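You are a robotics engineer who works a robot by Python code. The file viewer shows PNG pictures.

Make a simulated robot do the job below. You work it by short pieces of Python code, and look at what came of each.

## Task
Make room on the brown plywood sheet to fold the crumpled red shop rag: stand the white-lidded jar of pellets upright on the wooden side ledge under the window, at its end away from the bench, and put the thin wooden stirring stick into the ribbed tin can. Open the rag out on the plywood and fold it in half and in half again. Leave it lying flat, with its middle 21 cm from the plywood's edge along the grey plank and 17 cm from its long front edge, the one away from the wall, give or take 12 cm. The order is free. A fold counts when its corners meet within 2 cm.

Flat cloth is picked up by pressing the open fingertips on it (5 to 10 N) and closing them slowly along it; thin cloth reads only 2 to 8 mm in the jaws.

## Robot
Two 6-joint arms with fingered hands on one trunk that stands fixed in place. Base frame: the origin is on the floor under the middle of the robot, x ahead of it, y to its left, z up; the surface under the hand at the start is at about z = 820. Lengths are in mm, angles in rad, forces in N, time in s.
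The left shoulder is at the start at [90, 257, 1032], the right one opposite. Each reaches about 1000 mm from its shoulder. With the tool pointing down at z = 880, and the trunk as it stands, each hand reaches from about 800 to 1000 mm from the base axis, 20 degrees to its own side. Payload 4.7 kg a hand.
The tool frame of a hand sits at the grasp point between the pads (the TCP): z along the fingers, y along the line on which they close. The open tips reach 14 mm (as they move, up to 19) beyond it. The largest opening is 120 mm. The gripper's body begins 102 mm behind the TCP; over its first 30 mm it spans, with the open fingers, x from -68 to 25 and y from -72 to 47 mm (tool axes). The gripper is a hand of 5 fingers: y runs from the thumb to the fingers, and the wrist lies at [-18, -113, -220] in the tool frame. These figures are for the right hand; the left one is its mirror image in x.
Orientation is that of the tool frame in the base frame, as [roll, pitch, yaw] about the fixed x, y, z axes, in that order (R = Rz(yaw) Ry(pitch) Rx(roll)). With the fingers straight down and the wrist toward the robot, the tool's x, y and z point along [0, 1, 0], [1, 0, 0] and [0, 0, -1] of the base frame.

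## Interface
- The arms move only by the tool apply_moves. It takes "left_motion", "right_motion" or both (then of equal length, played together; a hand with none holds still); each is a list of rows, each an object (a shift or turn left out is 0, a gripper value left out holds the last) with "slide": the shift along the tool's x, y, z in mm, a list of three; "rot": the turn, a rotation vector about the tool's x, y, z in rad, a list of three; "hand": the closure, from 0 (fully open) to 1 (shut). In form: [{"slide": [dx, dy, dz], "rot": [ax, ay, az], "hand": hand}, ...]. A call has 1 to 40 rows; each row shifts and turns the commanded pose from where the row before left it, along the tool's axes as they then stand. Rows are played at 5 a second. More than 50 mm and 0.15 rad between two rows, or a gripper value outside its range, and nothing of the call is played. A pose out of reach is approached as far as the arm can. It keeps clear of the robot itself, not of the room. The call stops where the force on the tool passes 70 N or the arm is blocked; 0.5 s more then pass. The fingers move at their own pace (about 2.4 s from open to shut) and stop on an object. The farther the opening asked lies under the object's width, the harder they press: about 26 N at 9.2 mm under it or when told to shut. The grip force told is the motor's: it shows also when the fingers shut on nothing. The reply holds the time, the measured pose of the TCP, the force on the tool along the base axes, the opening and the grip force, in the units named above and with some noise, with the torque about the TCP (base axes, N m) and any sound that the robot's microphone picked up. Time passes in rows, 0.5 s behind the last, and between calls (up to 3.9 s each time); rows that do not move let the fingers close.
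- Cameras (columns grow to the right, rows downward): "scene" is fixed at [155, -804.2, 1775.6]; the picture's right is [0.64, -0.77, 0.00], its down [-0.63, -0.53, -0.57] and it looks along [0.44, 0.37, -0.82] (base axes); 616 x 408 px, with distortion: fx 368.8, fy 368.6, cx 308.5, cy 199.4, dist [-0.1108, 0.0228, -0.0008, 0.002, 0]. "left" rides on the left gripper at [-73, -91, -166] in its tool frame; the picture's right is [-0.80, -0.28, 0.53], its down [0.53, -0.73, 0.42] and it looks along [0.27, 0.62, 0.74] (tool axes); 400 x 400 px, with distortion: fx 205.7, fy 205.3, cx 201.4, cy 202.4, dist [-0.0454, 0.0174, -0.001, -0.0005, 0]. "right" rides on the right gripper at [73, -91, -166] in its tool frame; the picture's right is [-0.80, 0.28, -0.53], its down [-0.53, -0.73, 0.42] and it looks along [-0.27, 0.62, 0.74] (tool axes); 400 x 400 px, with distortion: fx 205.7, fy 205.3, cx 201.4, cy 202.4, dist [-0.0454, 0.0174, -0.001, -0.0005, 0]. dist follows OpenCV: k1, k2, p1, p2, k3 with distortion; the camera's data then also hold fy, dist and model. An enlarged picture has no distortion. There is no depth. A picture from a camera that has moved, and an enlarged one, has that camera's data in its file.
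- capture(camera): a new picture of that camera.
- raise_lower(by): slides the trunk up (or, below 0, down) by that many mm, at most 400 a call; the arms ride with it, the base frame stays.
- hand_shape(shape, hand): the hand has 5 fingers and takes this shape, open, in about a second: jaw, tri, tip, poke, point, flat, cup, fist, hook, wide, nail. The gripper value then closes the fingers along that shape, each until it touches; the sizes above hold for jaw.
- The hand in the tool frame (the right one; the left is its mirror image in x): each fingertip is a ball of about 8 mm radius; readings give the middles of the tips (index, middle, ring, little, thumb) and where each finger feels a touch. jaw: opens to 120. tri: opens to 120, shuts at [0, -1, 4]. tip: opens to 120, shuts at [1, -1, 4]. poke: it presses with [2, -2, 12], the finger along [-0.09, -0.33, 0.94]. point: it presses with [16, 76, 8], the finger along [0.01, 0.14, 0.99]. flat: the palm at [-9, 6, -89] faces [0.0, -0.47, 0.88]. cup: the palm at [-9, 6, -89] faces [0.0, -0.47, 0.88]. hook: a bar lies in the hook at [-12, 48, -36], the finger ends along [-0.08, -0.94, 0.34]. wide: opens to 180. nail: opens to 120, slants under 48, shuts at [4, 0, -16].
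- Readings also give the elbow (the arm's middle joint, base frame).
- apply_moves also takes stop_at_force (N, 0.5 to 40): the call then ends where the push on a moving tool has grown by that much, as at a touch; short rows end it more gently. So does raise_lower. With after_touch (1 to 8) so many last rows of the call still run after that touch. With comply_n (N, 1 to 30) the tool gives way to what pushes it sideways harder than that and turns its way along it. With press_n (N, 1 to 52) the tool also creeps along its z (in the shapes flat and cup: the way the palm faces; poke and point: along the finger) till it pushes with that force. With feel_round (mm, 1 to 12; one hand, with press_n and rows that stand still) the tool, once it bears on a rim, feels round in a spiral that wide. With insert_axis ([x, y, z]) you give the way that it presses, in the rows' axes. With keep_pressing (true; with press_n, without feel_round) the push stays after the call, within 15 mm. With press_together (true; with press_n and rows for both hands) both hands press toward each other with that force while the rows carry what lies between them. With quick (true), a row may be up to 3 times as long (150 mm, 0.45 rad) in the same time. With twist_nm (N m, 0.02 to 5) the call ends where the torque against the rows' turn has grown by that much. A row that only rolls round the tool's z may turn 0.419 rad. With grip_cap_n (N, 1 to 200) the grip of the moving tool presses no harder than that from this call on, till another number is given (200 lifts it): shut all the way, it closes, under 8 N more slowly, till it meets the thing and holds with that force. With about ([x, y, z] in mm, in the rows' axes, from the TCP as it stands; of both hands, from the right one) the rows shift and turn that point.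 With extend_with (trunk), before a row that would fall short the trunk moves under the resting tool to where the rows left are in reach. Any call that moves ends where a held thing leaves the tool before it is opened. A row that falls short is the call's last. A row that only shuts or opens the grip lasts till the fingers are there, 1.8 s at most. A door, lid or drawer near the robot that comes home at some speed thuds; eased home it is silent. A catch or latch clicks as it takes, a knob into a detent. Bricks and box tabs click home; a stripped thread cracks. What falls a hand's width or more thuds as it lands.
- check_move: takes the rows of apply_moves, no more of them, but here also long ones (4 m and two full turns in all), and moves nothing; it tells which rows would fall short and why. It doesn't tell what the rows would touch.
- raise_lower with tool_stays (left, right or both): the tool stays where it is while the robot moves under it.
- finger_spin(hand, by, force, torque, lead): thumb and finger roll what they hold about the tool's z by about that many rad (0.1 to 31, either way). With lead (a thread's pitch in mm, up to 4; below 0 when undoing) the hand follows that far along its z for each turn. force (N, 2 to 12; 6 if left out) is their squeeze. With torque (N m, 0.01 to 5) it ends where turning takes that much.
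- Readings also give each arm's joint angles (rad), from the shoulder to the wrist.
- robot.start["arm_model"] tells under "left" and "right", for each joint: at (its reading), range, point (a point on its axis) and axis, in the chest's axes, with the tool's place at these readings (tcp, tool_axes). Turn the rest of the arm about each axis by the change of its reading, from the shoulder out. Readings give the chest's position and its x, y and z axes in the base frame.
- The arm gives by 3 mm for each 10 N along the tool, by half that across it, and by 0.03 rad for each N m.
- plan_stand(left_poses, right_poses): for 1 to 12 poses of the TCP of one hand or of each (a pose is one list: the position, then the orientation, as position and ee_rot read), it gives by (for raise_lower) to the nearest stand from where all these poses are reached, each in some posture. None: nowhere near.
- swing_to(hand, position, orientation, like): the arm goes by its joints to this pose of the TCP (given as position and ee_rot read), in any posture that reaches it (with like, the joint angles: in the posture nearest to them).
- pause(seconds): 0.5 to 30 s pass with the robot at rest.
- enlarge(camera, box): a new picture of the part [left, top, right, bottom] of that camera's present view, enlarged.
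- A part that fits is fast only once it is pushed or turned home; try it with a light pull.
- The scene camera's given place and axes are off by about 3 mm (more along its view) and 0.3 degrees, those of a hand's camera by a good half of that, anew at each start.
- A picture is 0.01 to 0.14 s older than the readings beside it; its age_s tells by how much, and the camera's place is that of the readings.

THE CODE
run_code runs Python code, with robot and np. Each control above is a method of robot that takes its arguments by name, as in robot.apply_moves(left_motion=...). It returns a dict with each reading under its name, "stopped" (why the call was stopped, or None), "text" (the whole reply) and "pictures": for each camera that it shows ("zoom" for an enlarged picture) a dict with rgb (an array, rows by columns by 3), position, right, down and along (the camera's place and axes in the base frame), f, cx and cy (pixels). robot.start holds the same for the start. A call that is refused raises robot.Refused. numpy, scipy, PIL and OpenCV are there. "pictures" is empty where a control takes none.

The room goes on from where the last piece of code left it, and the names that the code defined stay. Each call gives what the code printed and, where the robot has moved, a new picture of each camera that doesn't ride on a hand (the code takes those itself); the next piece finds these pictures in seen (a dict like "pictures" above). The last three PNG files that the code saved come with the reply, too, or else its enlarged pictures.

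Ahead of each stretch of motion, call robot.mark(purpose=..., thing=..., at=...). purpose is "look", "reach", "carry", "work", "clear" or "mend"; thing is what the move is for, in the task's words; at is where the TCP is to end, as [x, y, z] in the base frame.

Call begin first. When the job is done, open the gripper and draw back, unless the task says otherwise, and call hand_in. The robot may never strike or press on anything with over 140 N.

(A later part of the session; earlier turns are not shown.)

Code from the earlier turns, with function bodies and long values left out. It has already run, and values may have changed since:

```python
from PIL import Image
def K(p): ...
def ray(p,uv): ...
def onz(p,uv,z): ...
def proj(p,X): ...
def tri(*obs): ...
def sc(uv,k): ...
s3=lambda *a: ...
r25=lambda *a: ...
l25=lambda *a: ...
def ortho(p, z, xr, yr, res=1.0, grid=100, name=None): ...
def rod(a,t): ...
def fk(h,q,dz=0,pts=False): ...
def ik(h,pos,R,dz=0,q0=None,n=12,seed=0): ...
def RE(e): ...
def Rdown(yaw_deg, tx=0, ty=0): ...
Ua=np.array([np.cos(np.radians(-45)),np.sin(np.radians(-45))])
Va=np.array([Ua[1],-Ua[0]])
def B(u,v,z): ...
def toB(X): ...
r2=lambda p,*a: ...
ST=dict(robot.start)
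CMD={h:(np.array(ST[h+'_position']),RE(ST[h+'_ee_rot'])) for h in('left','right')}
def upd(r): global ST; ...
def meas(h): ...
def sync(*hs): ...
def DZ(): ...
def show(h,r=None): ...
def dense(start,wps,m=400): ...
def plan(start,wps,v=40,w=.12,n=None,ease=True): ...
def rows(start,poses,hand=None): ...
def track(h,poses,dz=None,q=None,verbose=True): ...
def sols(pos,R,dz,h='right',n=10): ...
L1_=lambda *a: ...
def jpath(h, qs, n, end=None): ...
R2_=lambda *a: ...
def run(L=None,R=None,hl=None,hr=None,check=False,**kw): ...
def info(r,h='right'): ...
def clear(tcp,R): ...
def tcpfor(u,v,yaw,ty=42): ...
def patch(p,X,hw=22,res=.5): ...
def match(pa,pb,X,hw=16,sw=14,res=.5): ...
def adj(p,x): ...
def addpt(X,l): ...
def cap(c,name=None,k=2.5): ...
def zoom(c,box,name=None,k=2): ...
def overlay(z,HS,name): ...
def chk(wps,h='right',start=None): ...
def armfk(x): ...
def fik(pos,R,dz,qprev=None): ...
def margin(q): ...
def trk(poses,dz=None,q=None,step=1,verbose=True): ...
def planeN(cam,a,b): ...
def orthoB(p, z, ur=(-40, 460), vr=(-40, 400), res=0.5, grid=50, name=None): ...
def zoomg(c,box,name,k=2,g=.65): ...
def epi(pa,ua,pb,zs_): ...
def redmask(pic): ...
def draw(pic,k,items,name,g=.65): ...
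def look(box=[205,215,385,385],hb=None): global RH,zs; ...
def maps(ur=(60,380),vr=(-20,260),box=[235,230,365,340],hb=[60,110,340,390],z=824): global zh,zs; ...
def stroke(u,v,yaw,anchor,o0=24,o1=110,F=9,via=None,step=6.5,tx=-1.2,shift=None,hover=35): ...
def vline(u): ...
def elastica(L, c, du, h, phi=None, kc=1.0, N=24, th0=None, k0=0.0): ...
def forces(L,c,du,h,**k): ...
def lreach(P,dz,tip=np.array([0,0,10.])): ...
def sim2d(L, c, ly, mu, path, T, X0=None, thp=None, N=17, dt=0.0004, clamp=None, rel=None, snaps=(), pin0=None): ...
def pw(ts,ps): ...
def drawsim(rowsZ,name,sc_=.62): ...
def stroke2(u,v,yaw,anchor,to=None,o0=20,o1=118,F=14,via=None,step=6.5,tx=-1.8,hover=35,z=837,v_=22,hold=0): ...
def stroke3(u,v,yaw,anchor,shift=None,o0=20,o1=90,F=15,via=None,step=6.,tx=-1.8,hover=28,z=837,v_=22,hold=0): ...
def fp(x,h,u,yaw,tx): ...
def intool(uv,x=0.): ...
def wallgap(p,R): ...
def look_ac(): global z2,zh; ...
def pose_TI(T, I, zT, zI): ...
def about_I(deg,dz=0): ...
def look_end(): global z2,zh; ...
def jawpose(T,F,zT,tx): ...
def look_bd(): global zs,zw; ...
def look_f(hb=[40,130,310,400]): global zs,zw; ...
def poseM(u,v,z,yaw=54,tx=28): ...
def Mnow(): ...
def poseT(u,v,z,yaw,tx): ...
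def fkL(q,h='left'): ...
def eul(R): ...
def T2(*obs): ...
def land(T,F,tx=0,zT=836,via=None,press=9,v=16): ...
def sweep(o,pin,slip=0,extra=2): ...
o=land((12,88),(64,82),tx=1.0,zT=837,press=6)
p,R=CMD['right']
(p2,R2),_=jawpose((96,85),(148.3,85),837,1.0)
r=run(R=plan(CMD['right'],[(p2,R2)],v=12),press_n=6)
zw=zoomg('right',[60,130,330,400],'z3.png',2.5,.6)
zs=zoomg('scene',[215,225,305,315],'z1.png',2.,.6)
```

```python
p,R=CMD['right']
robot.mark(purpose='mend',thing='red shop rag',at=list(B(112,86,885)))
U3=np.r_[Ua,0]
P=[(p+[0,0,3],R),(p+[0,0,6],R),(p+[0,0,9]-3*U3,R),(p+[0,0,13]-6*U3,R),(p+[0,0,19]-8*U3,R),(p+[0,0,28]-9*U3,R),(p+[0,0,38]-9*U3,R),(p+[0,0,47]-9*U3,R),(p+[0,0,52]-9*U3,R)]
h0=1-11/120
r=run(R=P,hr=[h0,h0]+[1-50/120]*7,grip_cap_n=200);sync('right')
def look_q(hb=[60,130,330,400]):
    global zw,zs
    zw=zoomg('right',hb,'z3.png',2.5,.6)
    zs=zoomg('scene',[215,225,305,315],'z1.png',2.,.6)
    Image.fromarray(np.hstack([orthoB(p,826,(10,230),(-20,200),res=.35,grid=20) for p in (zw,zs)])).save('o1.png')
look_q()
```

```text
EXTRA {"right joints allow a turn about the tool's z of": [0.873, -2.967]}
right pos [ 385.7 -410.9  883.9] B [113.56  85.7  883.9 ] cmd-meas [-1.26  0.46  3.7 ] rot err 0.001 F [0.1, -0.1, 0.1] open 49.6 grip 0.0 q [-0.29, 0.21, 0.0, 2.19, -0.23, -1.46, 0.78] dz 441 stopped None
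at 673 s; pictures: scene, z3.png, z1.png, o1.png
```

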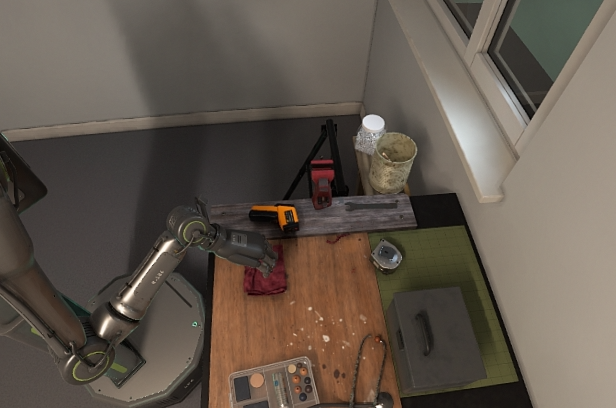

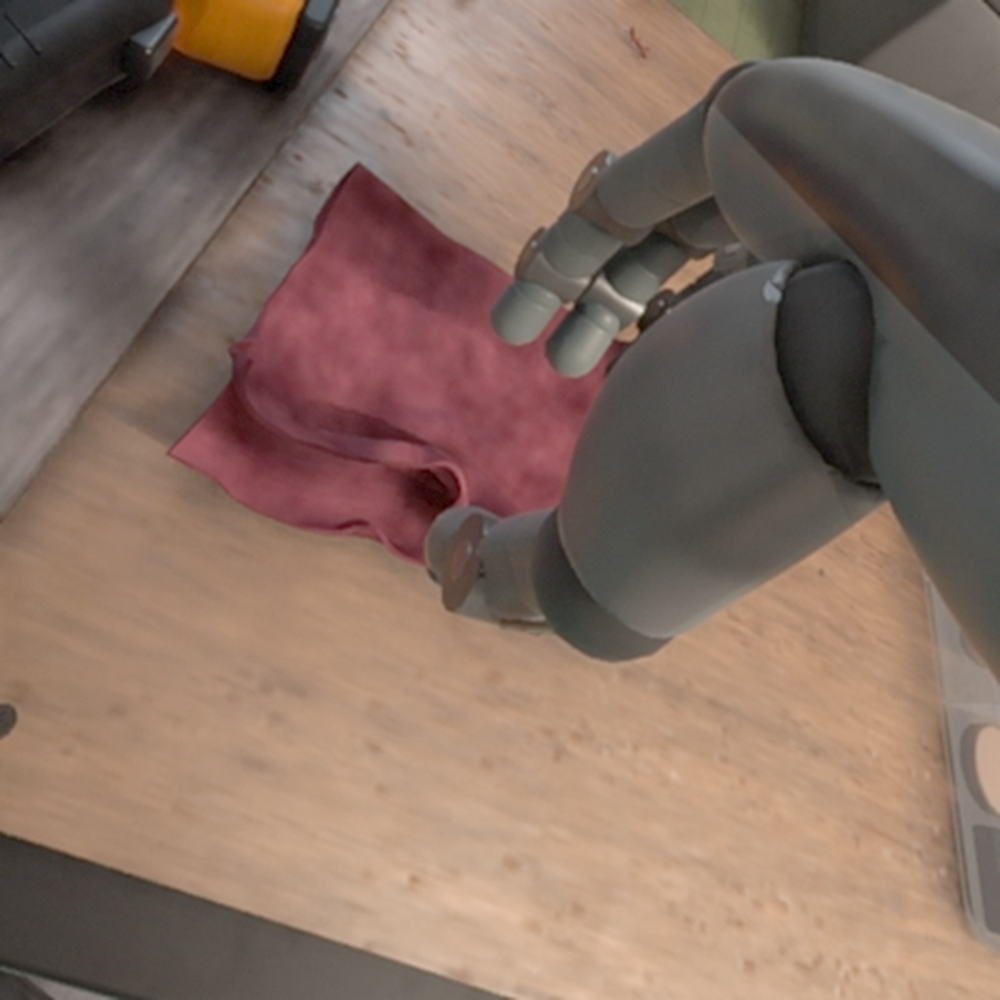

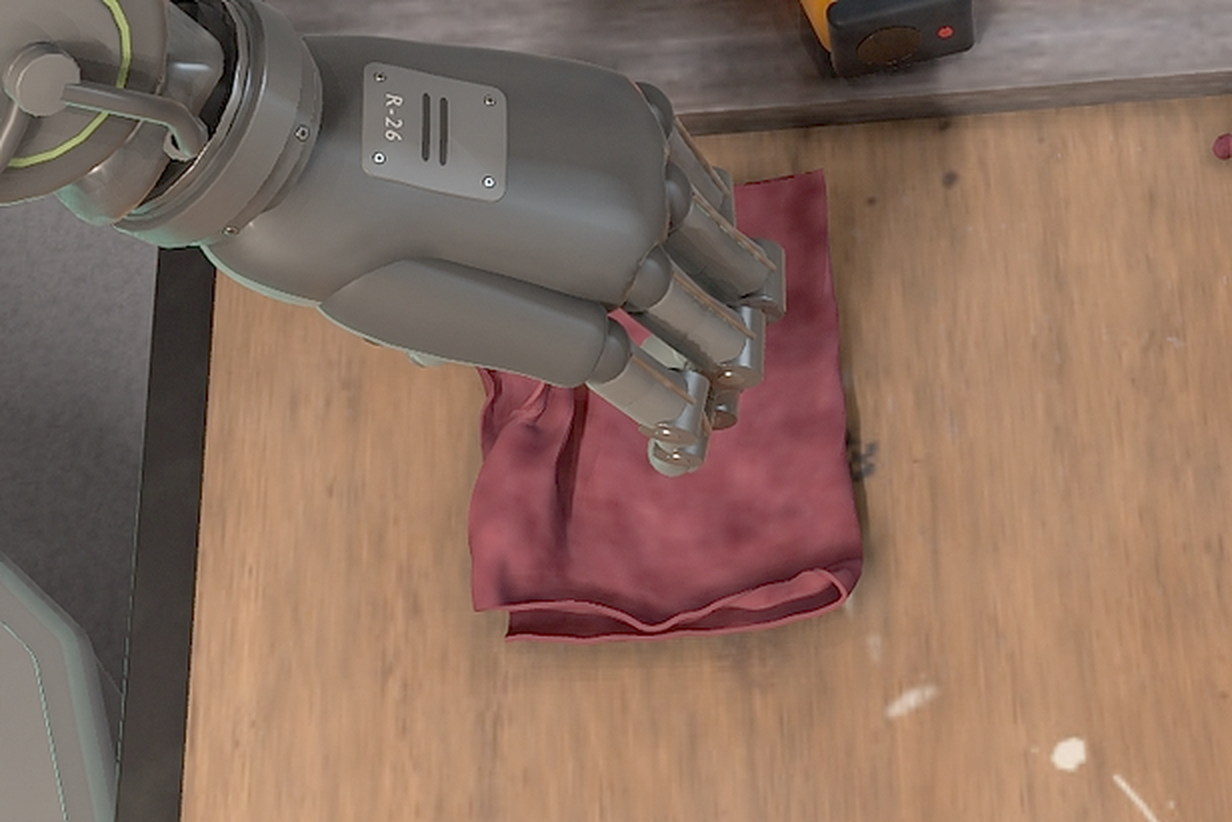

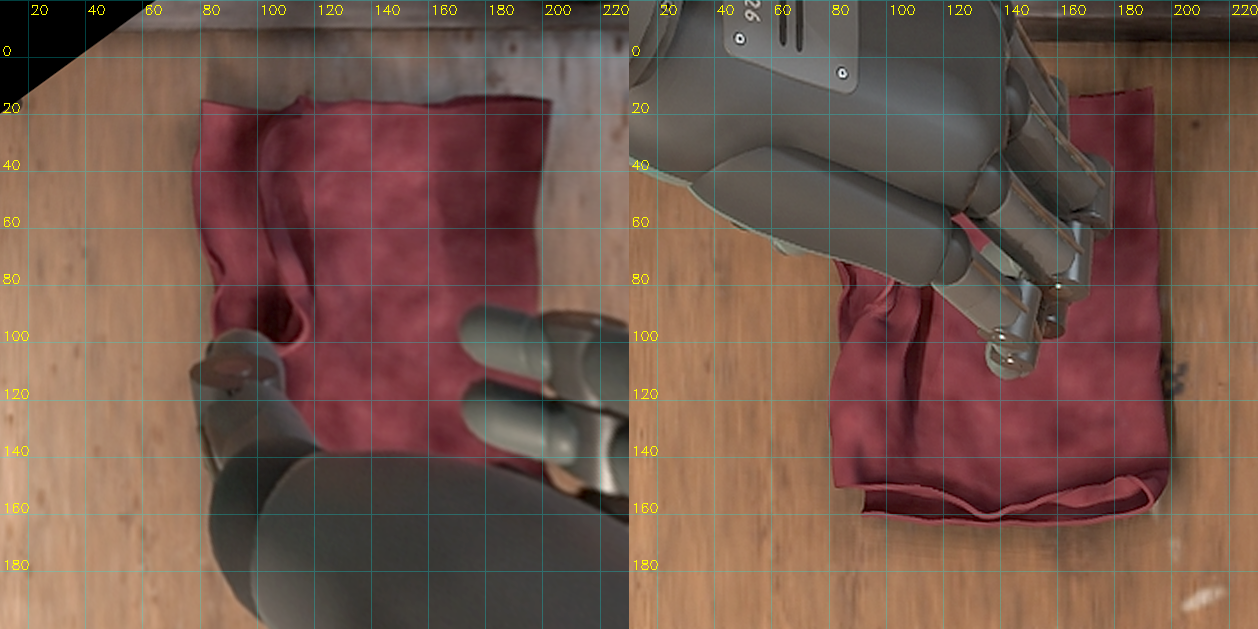

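```python
def poseF(F,yaw,tx,o,zF=832):
    # pose from the point between index and middle tips
    R=Rdown(yaw,tx=tx);return (B(F[0],F[1],zF)-R@np.array([0,o/2+8.2,4.8]),R)
def pin_push(F,yaw,o0,o1,tx0=8,hold=5,via=None):
    a=poseF(F,yaw,tx0,o0,836)
    P=plan(CMD['right'],(via or [])+[(a[0]+[0,0,25],a[1]),a],v=14,w=.12)
    o_now=ST['right_opening'];need=int(abs(o_now-o0)/9)+3
    if len(P)<need+3: P=plan(CMD['right'],(via or [])+[(a[0]+[0,0,25],a[1]),a],n=need+3)
    run(R=P,hr=1-o0/120,grip_cap_n=200)
    r=run(R=[CMD['right']]*4,hr=1-o0/120,press_n=6,grip_cap_n=1);info(r)
    dz=CMD['right'][0][2]-poseF(F,yaw,tx0,o0,832)[0][2]
    base=CMD['right'];ref=poseF(F,yaw,tx0,o0,832+dz);off=base[0]-ref[0];off[2]=0
    n=max(3,int((o1-o0)/7));os_=np.linspace(o0,o1,n+1)[1:]
    P=[poseF(F,yaw,tx0-(tx0-6)*(i+1)/n,o,832+dz) for i,o in enumerate(os_)]
    P+=[P[-1]]*2+[poseF(F,yaw,t,o1,832+dz) for t in (4,2,.5,-.7)]
    P=[(p+off,R) for p,R in P]
    r=run(R=P,hr=list(1-os_/120)+[1-o1/120]*6);info(r)
    return r
robot.mark(purpose='mend',thing='red shop rag',at=list(B(134,72,836)))
r=pin_push((179,72),-45,30,74)
look_q()
```

```text
EXTRA {"right joints allow a turn about the tool's z of": [0.873, -2.967]}
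right pos [ 425.3 -431.4  845.3] B [156.06  72.2  845.3 ] cmd-meas [ 0.59 -0.31 -1.32] rot err 0.006 F [-0.4, 0.2, 0.0] open 31.1 grip 0.1 q [-0.17, 0.32, 0.0, 1.98, -0.05, -1.46, 0.84] dz 441 stopped None
EXTRA {'left_mean force': [-0.21, -0.2, 0.04], 'right_mean force': [-0.14, -0.81, 1.2], "right joints allow a turn about the tool's z of": [1.047, -2.967]}
right pos [ 425.4 -431.3  838.7] B [156.06  72.05 838.7 ] cmd-meas [0. 0. 0.] rot err 0.000 F [0.4, -2.1, 5.8] open 31.6 grip 0.1 q [-0.17, 0.31, 0.0, 1.96, -0.07, -1.43, 0.84] dz 441 stopped None
['right_ft_torque: [-0.11, -0.08, -0.05]', 'right_fingertips: [[7.9, 23.0, 3.8], [-12.7, 23.0, 3.9], [-33.0, 23.8, -0.3], [-51.4, 25.7, -14.2], [0.1, -24.8, 3.8]]']
EXTRA {"right joints allow a turn about the tool's z of": [1.222, -2.967]}
right pos [ 409.5 -413.2  835.4] B [132.02  70.5  835.4 ] cmd-meas [-0.33 -1.87 -0.43] rot err 0.005 F [0.0, 0.4, 5.7] open 76.6 grip 1.0 q [-0.26, 0.16, 0.0, 2.01, -0.3, -1.28, 0.8] dz 441 stopped None
['right_ft_torque: [-0.13, -0.06, -0.04]', 'right_fingertips: [[6.5, 47.8, 4.8], [-13.8, 48.9, 5.1], [-33.4, 42.4, 0.4], [-49.9, 44.7, -15.5], [0.1, -44.0, 3.0]]']
at 679 s; pictures: scene, z3.png, z1.png, o1.png
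```

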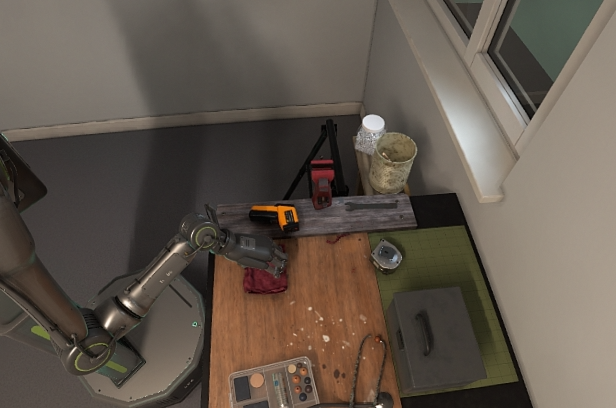

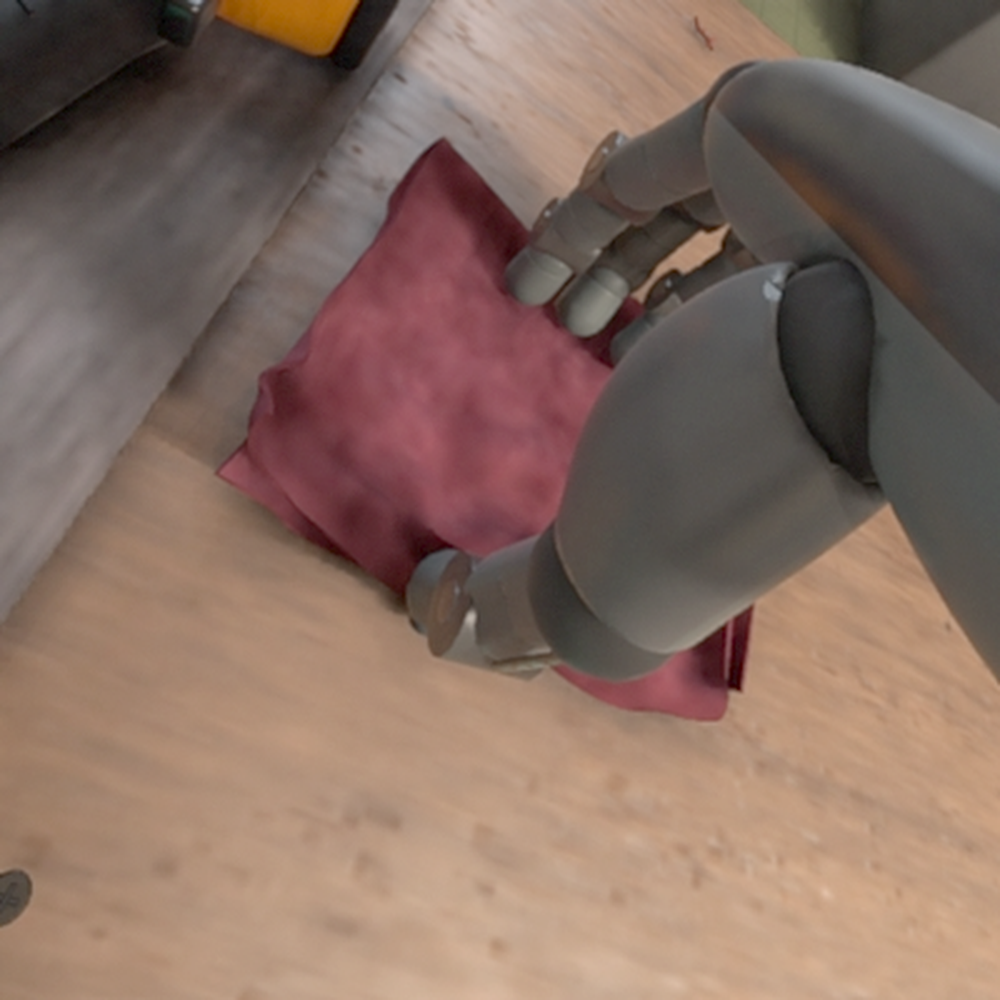

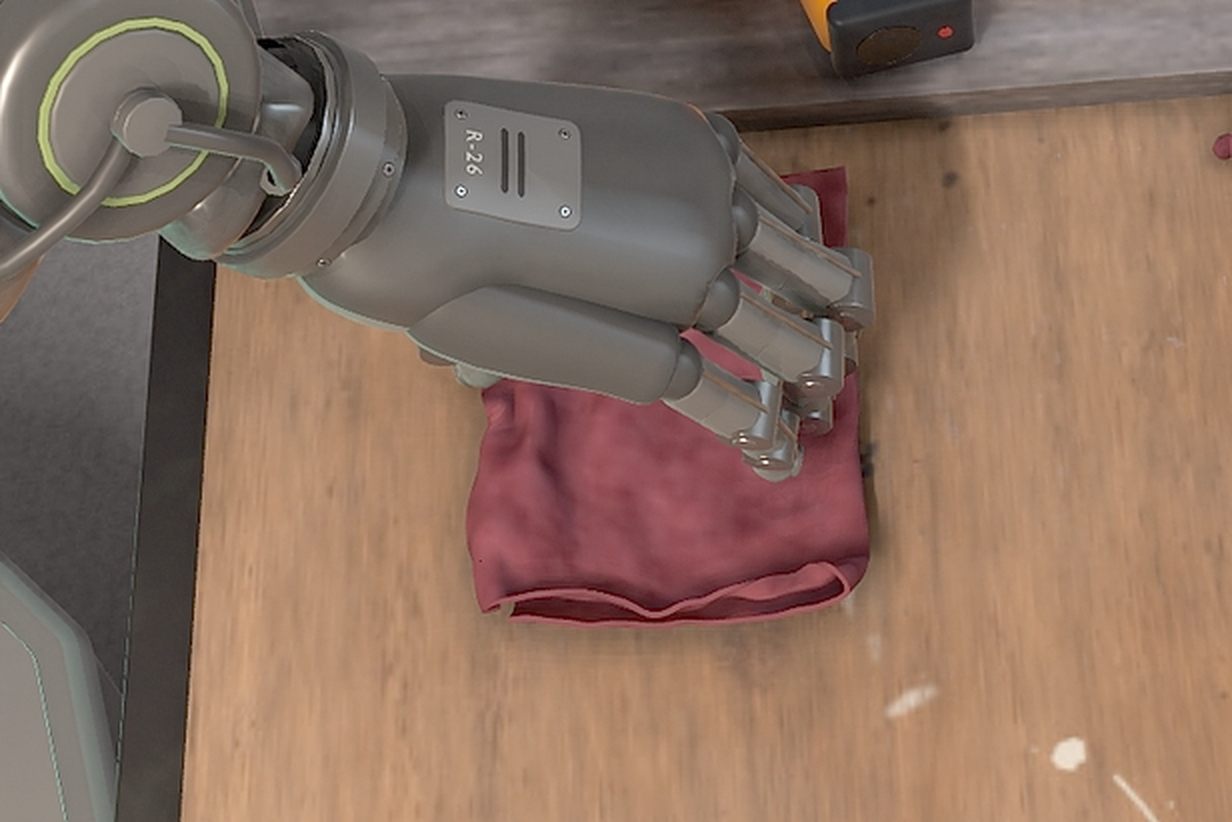

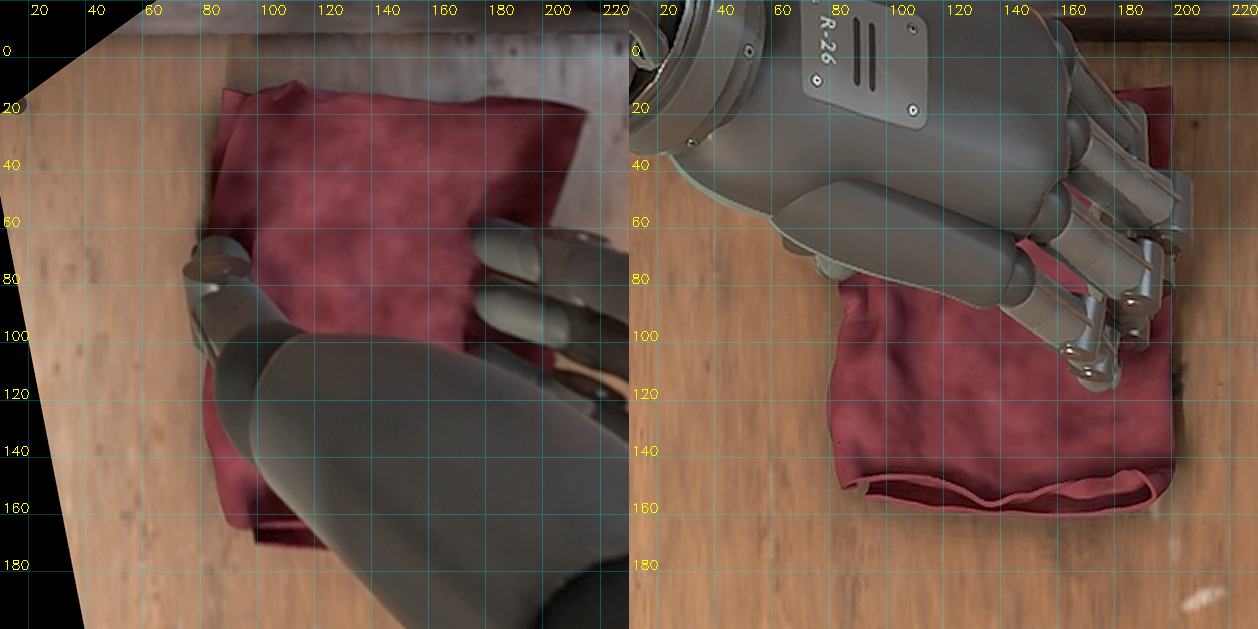

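```python
r=upd(robot.pause(seconds=8));print(ST['right_opening'],ST['right_force'])
p,R=CMD['right']
robot.mark(purpose='mend',thing='red shop rag',at=list(B(145,45,872)))
h=1-74/120
P=[(p+[0,0,3],R),(p+[0,0,7],R),(p+[0,0,13],R)]+plan((p+[0,0,13],R),[(p+[0,0,24],R),(B(145,45,872),R)],v=14)
r=run(R=P,hr=[h,h]+[1-84/120]*3+[1-45/120]*(len(P)-5),grip_cap_n=200);sync('right')
look_q()
```

```text
76.6 [0.7, 0.8, 6.6]
EXTRA {"right joints allow a turn about the tool's z of": [1.047, -2.967]}
right pos [ 435.1 -403.2  869.8] B [143.05  45.33 869.8 ] cmd-meas [ 1.61 -1.15  2.2 ] rot err 0.008 F [-0.3, -0.1, -0.7] open 44.2 grip 0.1 q [-0.19, 0.16, 0.0, 2.07, -0.29, -1.41, 0.77] dz 440 stopped None
at 690 s; pictures: scene, z3.png, z1.png, o1.png
```

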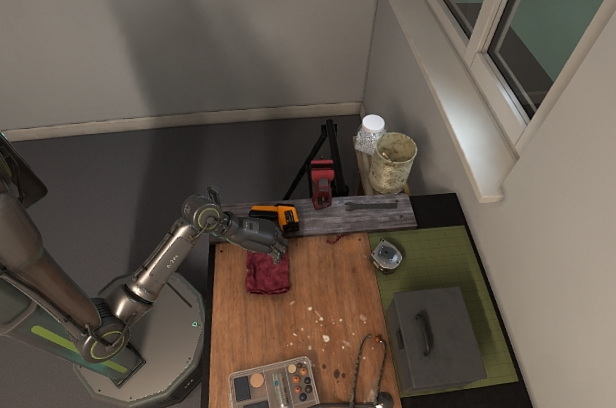

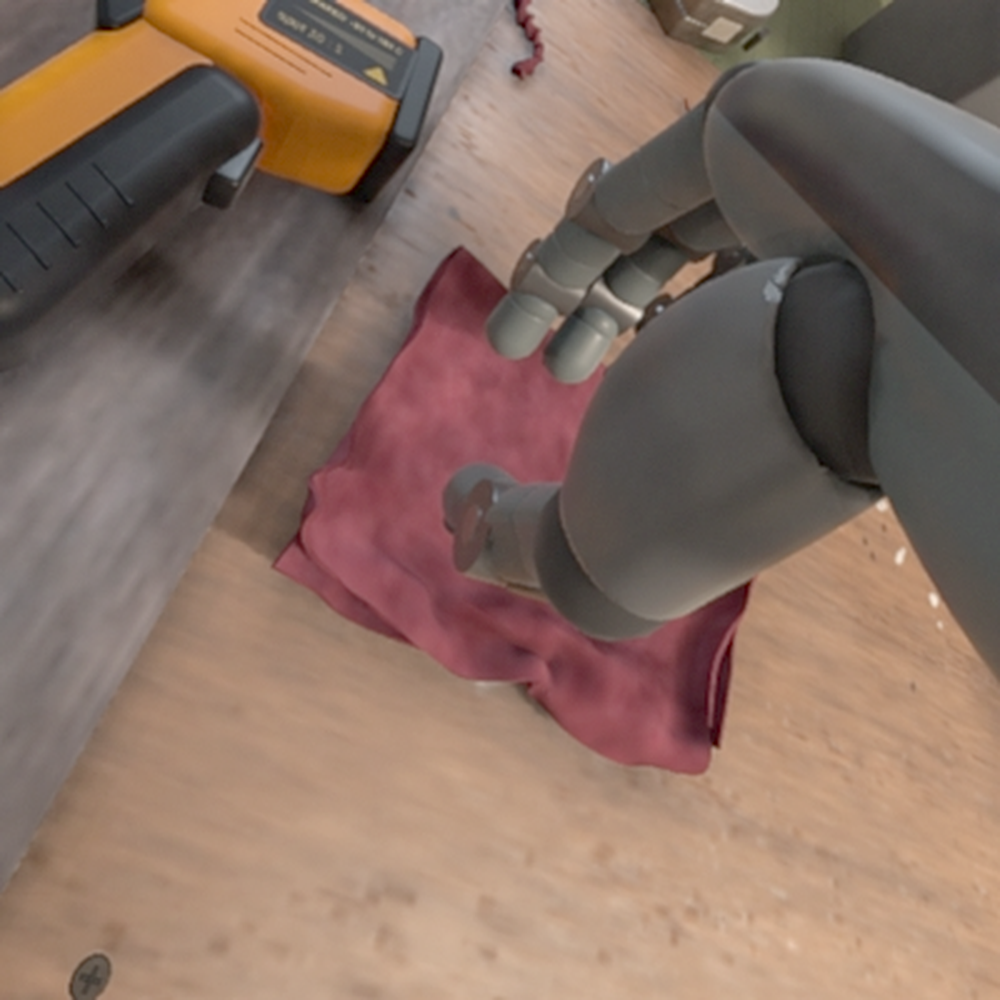

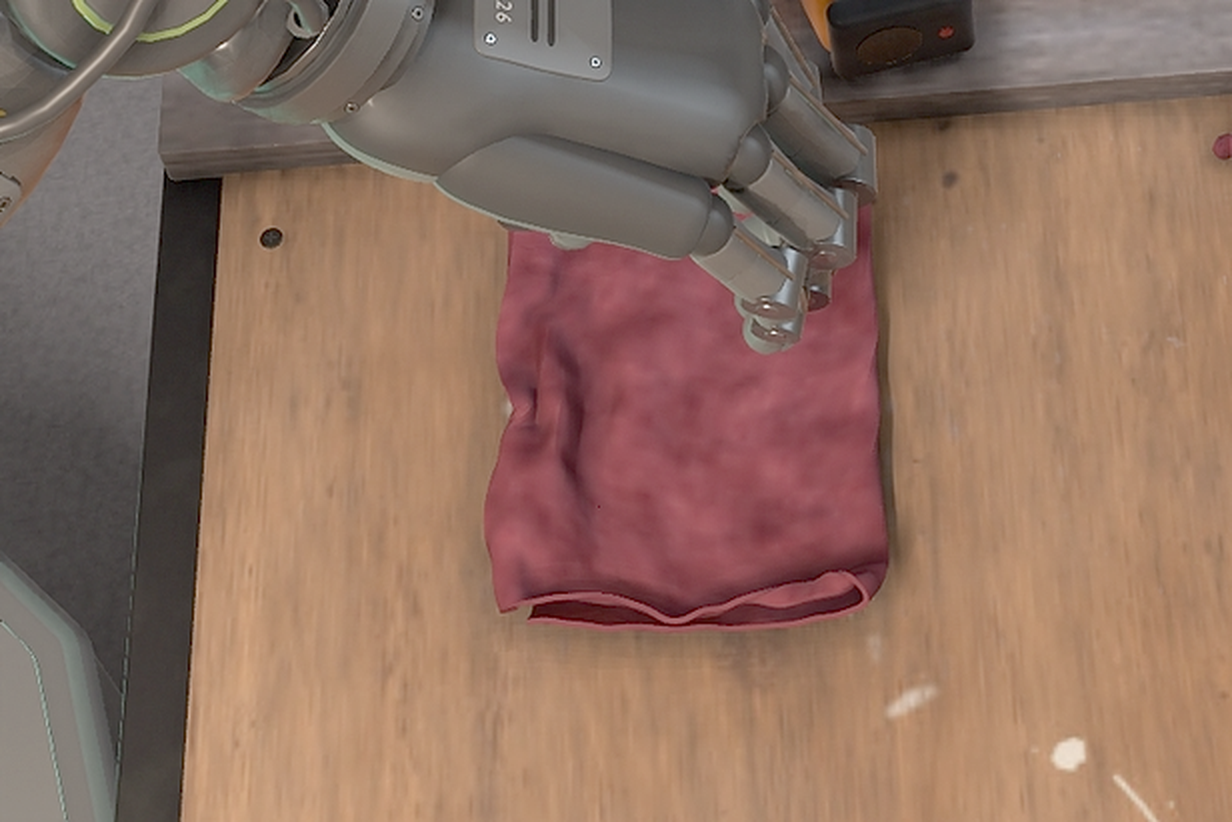

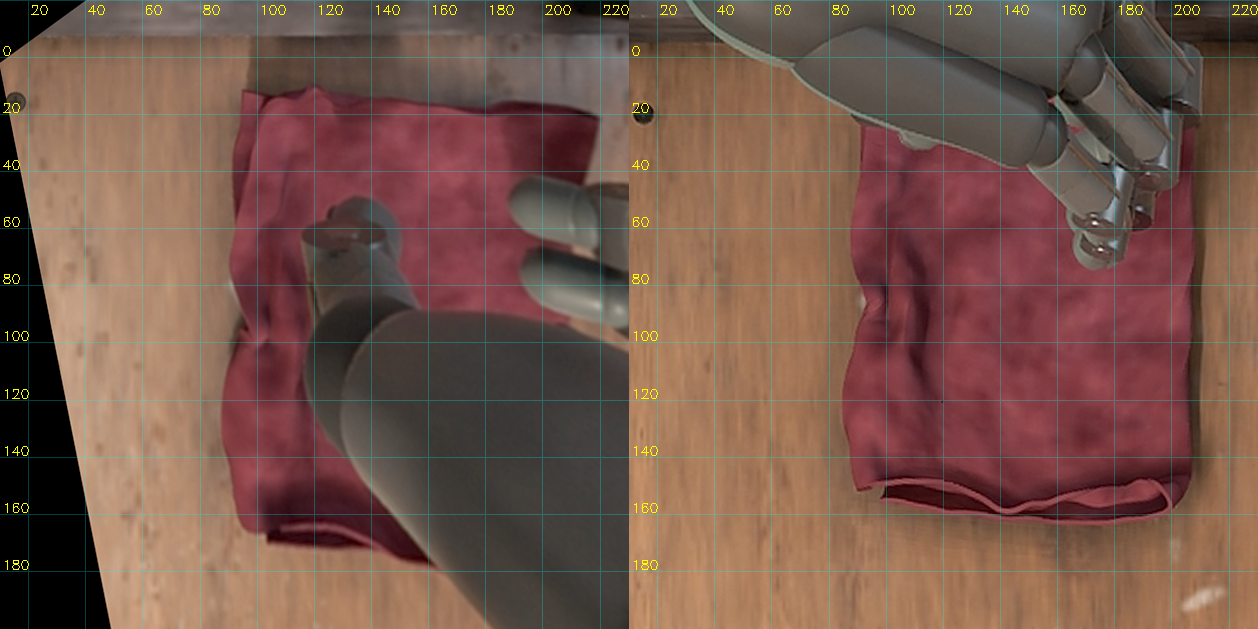

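```python
zd=zoomg('right',[115,235,185,305],'z1.png',2.5,.5)
```

```text
at 690 s; pictures: z1.png
```

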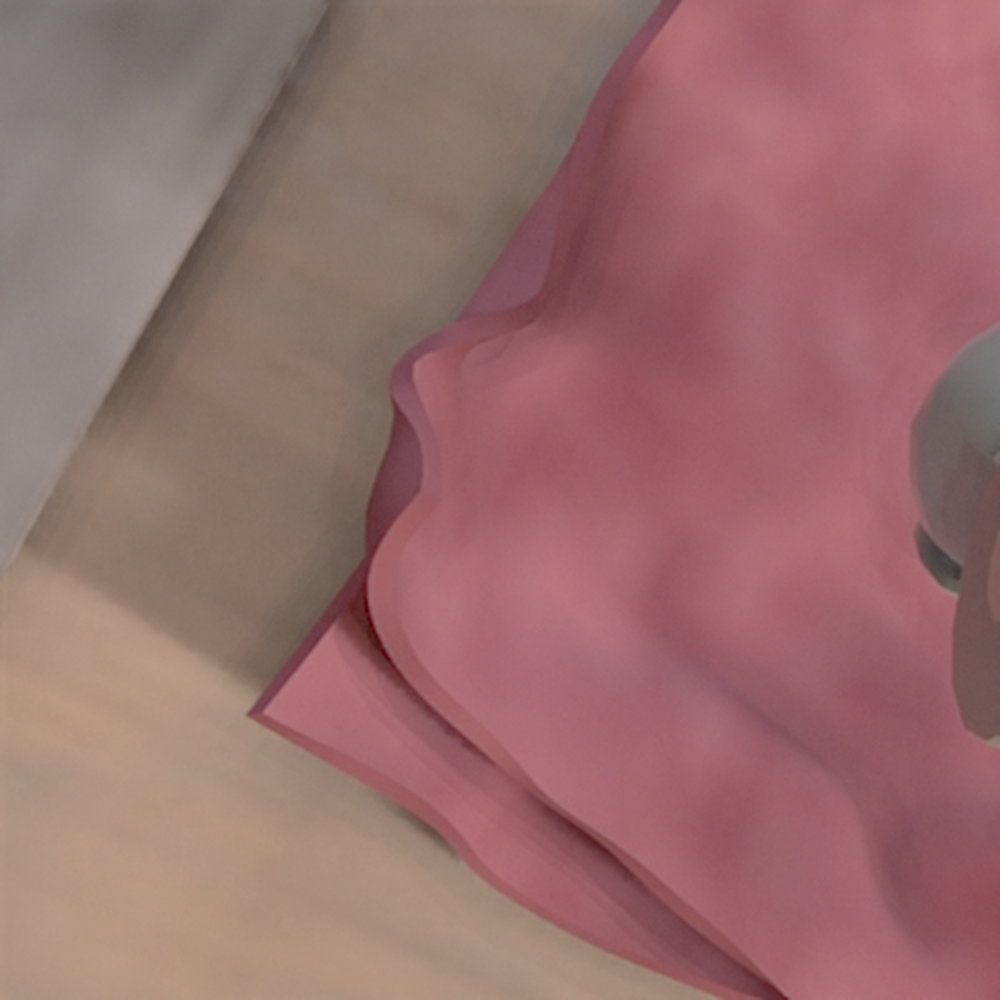

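```python
robot.mark(purpose='mend',thing='red shop rag',at=list(B(146,21,836)))
r=pin_push((190,29),-54.8,36,71)
look_q()
```

```text
EXTRA {"right joints allow a turn about the tool's z of": [0.698, -3.142]}
right pos [ 467.4 -405.   844.7] B [167.16  23.76 844.7 ] cmd-meas [-2.13  0.8  -0.3 ] rot err 0.007 F [-0.1, 0.8, -0.3] open 35.6 grip 0.0 q [-0.05, 0.21, 0.0, 1.9, -0.2, -1.56, 0.96] dz 440 stopped None
EXTRA {'left_mean force': [-0.09, 0.08, 0.05], 'right_mean force': [0.03, -0.71, 3.1], "right joints allow a turn about the tool's z of": [0.873, -3.142]}
right pos [ 466.7 -404.1  839.4] B [166.03  23.62 839.4 ] cmd-meas [0. 0. 0.] rot err 0.000 F [-0.6, -1.2, 5.5] open 36.3 grip 0.0 q [-0.06, 0.2, 0.0, 1.88, -0.22, -1.53, 0.96] dz 442 stopped None
['right_ft_torque: [-0.13, -0.1, -0.04]', 'right_fingertips: [[7.5, 26.7, 5.2], [-13.2, 25.9, 3.7], [-32.7, 26.7, 0.0], [-51.1, 29.1, -14.6], [0.1, -28.0, 3.9]]']
EXTRA {"right joints allow a turn about the tool's z of": [1.047, -3.142]}
right pos [ 455.1 -388.3  835.6] B [146.65  20.65 835.6 ] cmd-meas [ 0.95 -0.7  -0.33] rot err 0.003 F [0.2, -0.1, 6.7] open 71.3 grip 0.9 q [-0.13, 0.07, 0.0, 1.92, -0.46, -1.39, 0.93] dz 442 stopped None
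['right_ft_torque: [-0.05, 0.0, -0.02]', 'right_fingertips: [[7.2, 47.1, 5.2], [-12.8, 46.1, 4.2], [-33.5, 41.9, -0.4], [-50.7, 44.1, -13.4], [0.0, -41.8, 4.3]]']
at 696 s; pictures: scene, z3.png, z1.png, o1.png
```

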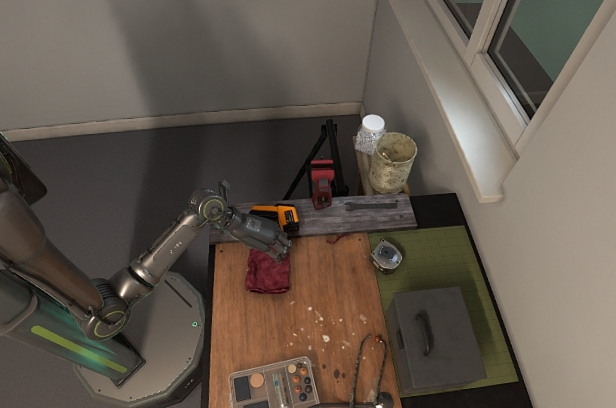

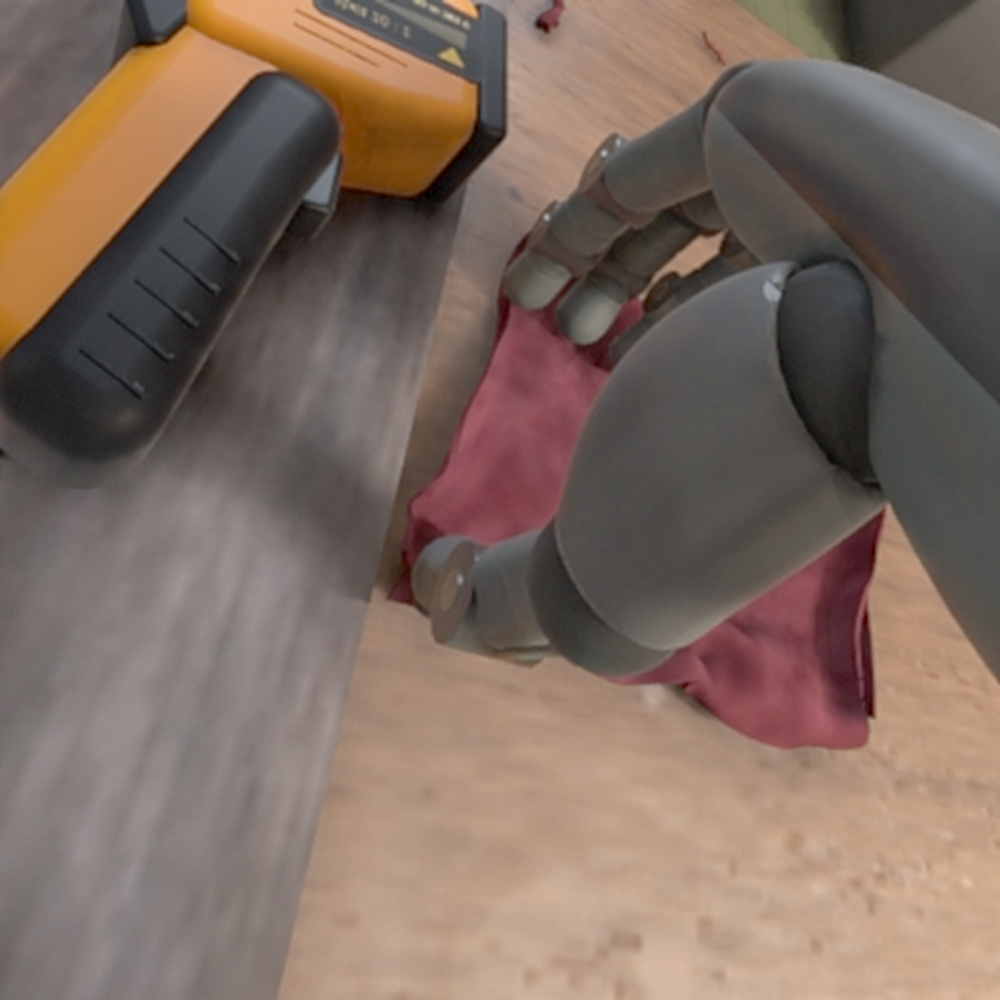

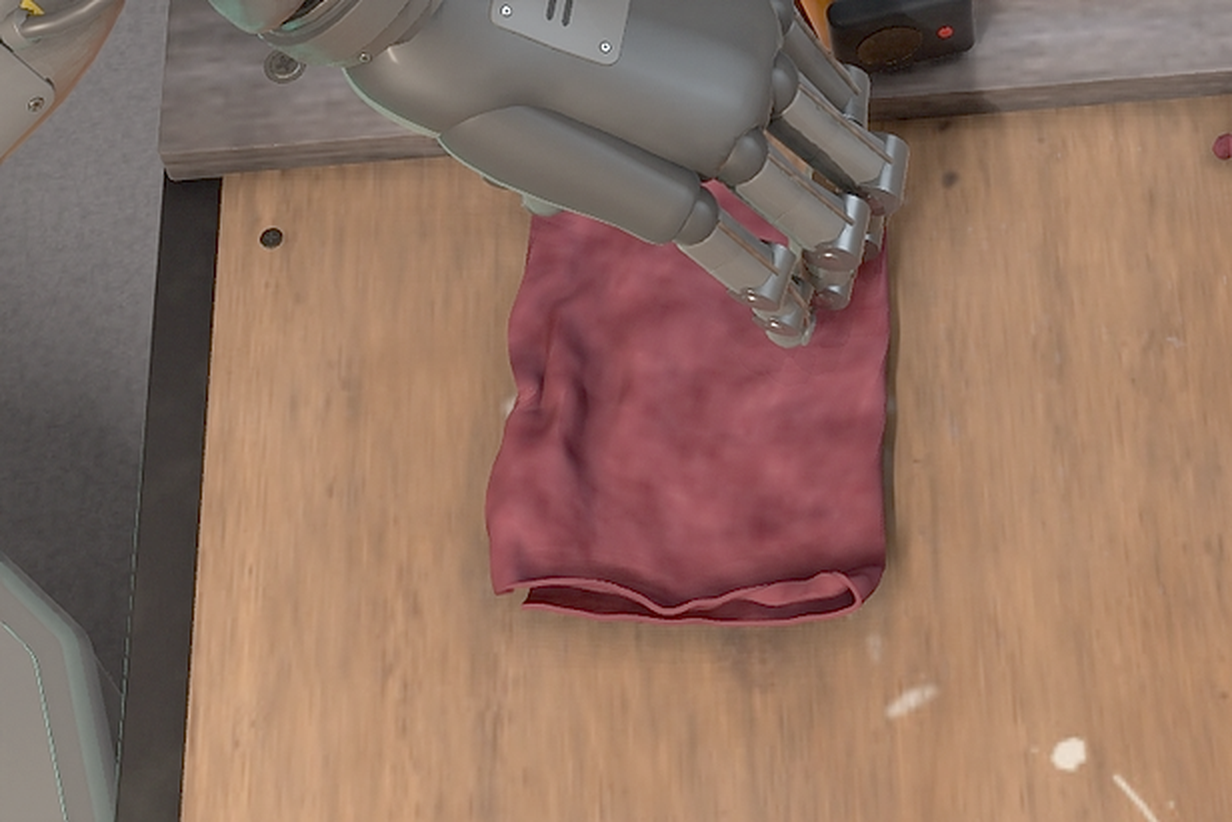

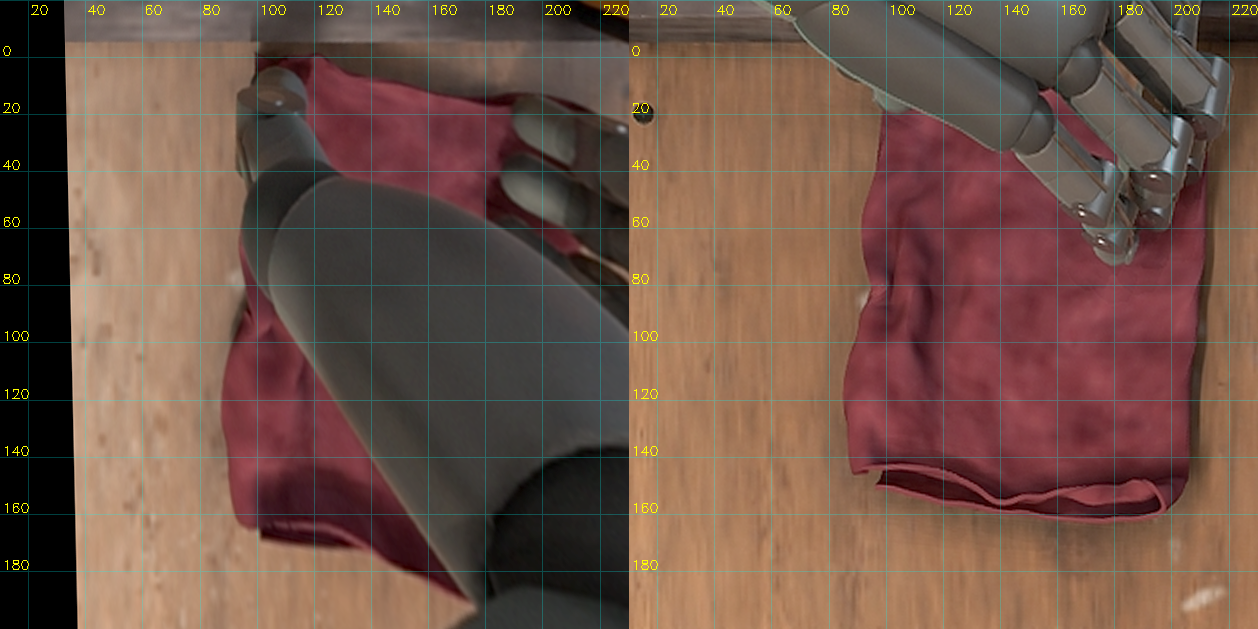

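```python
zd=zoomg('right',[145,255,195,305],'z1.png',2.5,.5)
r=upd(robot.pause(seconds=6));print(ST['right_opening'],ST['right_force'])
```

```text
71.2 [-0.7, 0.7, 6.2]
at 702 s; pictures: scene, z1.png
```

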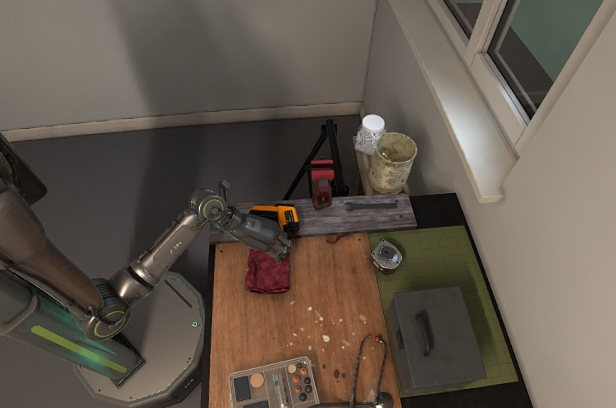

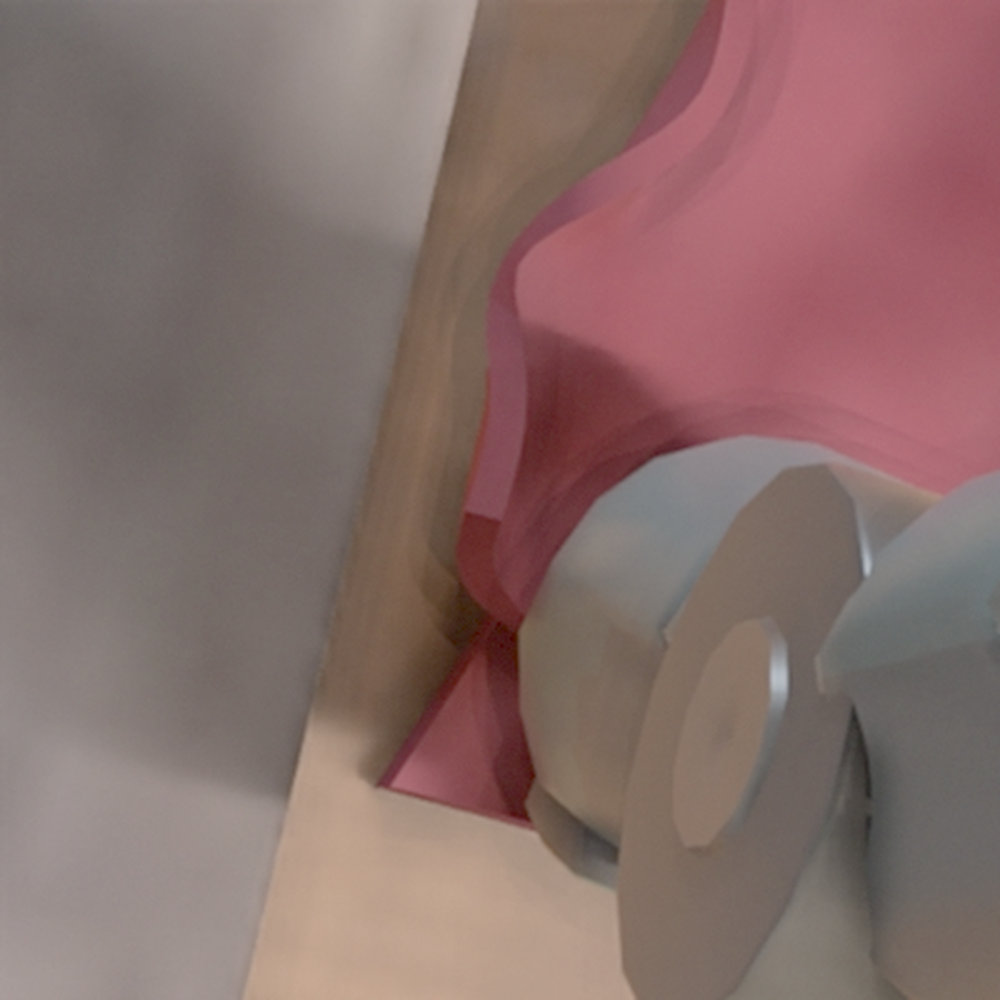

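```python
p,R=CMD['right']
Fb=toB(p+R@np.array([0,71/2+8.2,4.8]));print(Fb)
zF=Fb[2]
robot.mark(purpose='mend',thing='red shop rag',at=list(B(105,30,862)))
P=[poseF(Fb,-54.8,t,o,zF) for t,o in((2,71),(5,74),(7,78),(7,78))]
P+=plan(P[-1],[poseF((147,36),-48.5,7,78,zF)],v=10)
e=P[-1]
P+=[e]+plan(e,[(e[0]+[0,0,14],e[1]),(e[0]+[0,0,26]+np.r_[-6*Va,0],e[1])],v=8)
r=run(R=P,hr=[1-71/120]+[1-78/120]*(len(P)-1),grip_cap_n=1);sync('right')
look_q();zd=zoomg('right',[125,245,195,315],'z1.png',2.5,.5)
```

```text
[190.94  27.92 831.  ]
EXTRA {"right joints allow a turn about the tool's z of": [0.698, -2.967]}
right pos [ 417.8 -358.4  865.4] B [ 99.14  25.88 865.4 ] cmd-meas [ 0.28 -2.11  2.12] rot err 0.004 F [-0.3, -0.2, -0.8] open 77.3 grip 0.1 q [-0.17, 0.08, 0.0, 2.09, -0.29, -1.56, 0.77] dz 439 stopped None
at 706 s; pictures: scene, z3.png, o1.png, z1.png
```

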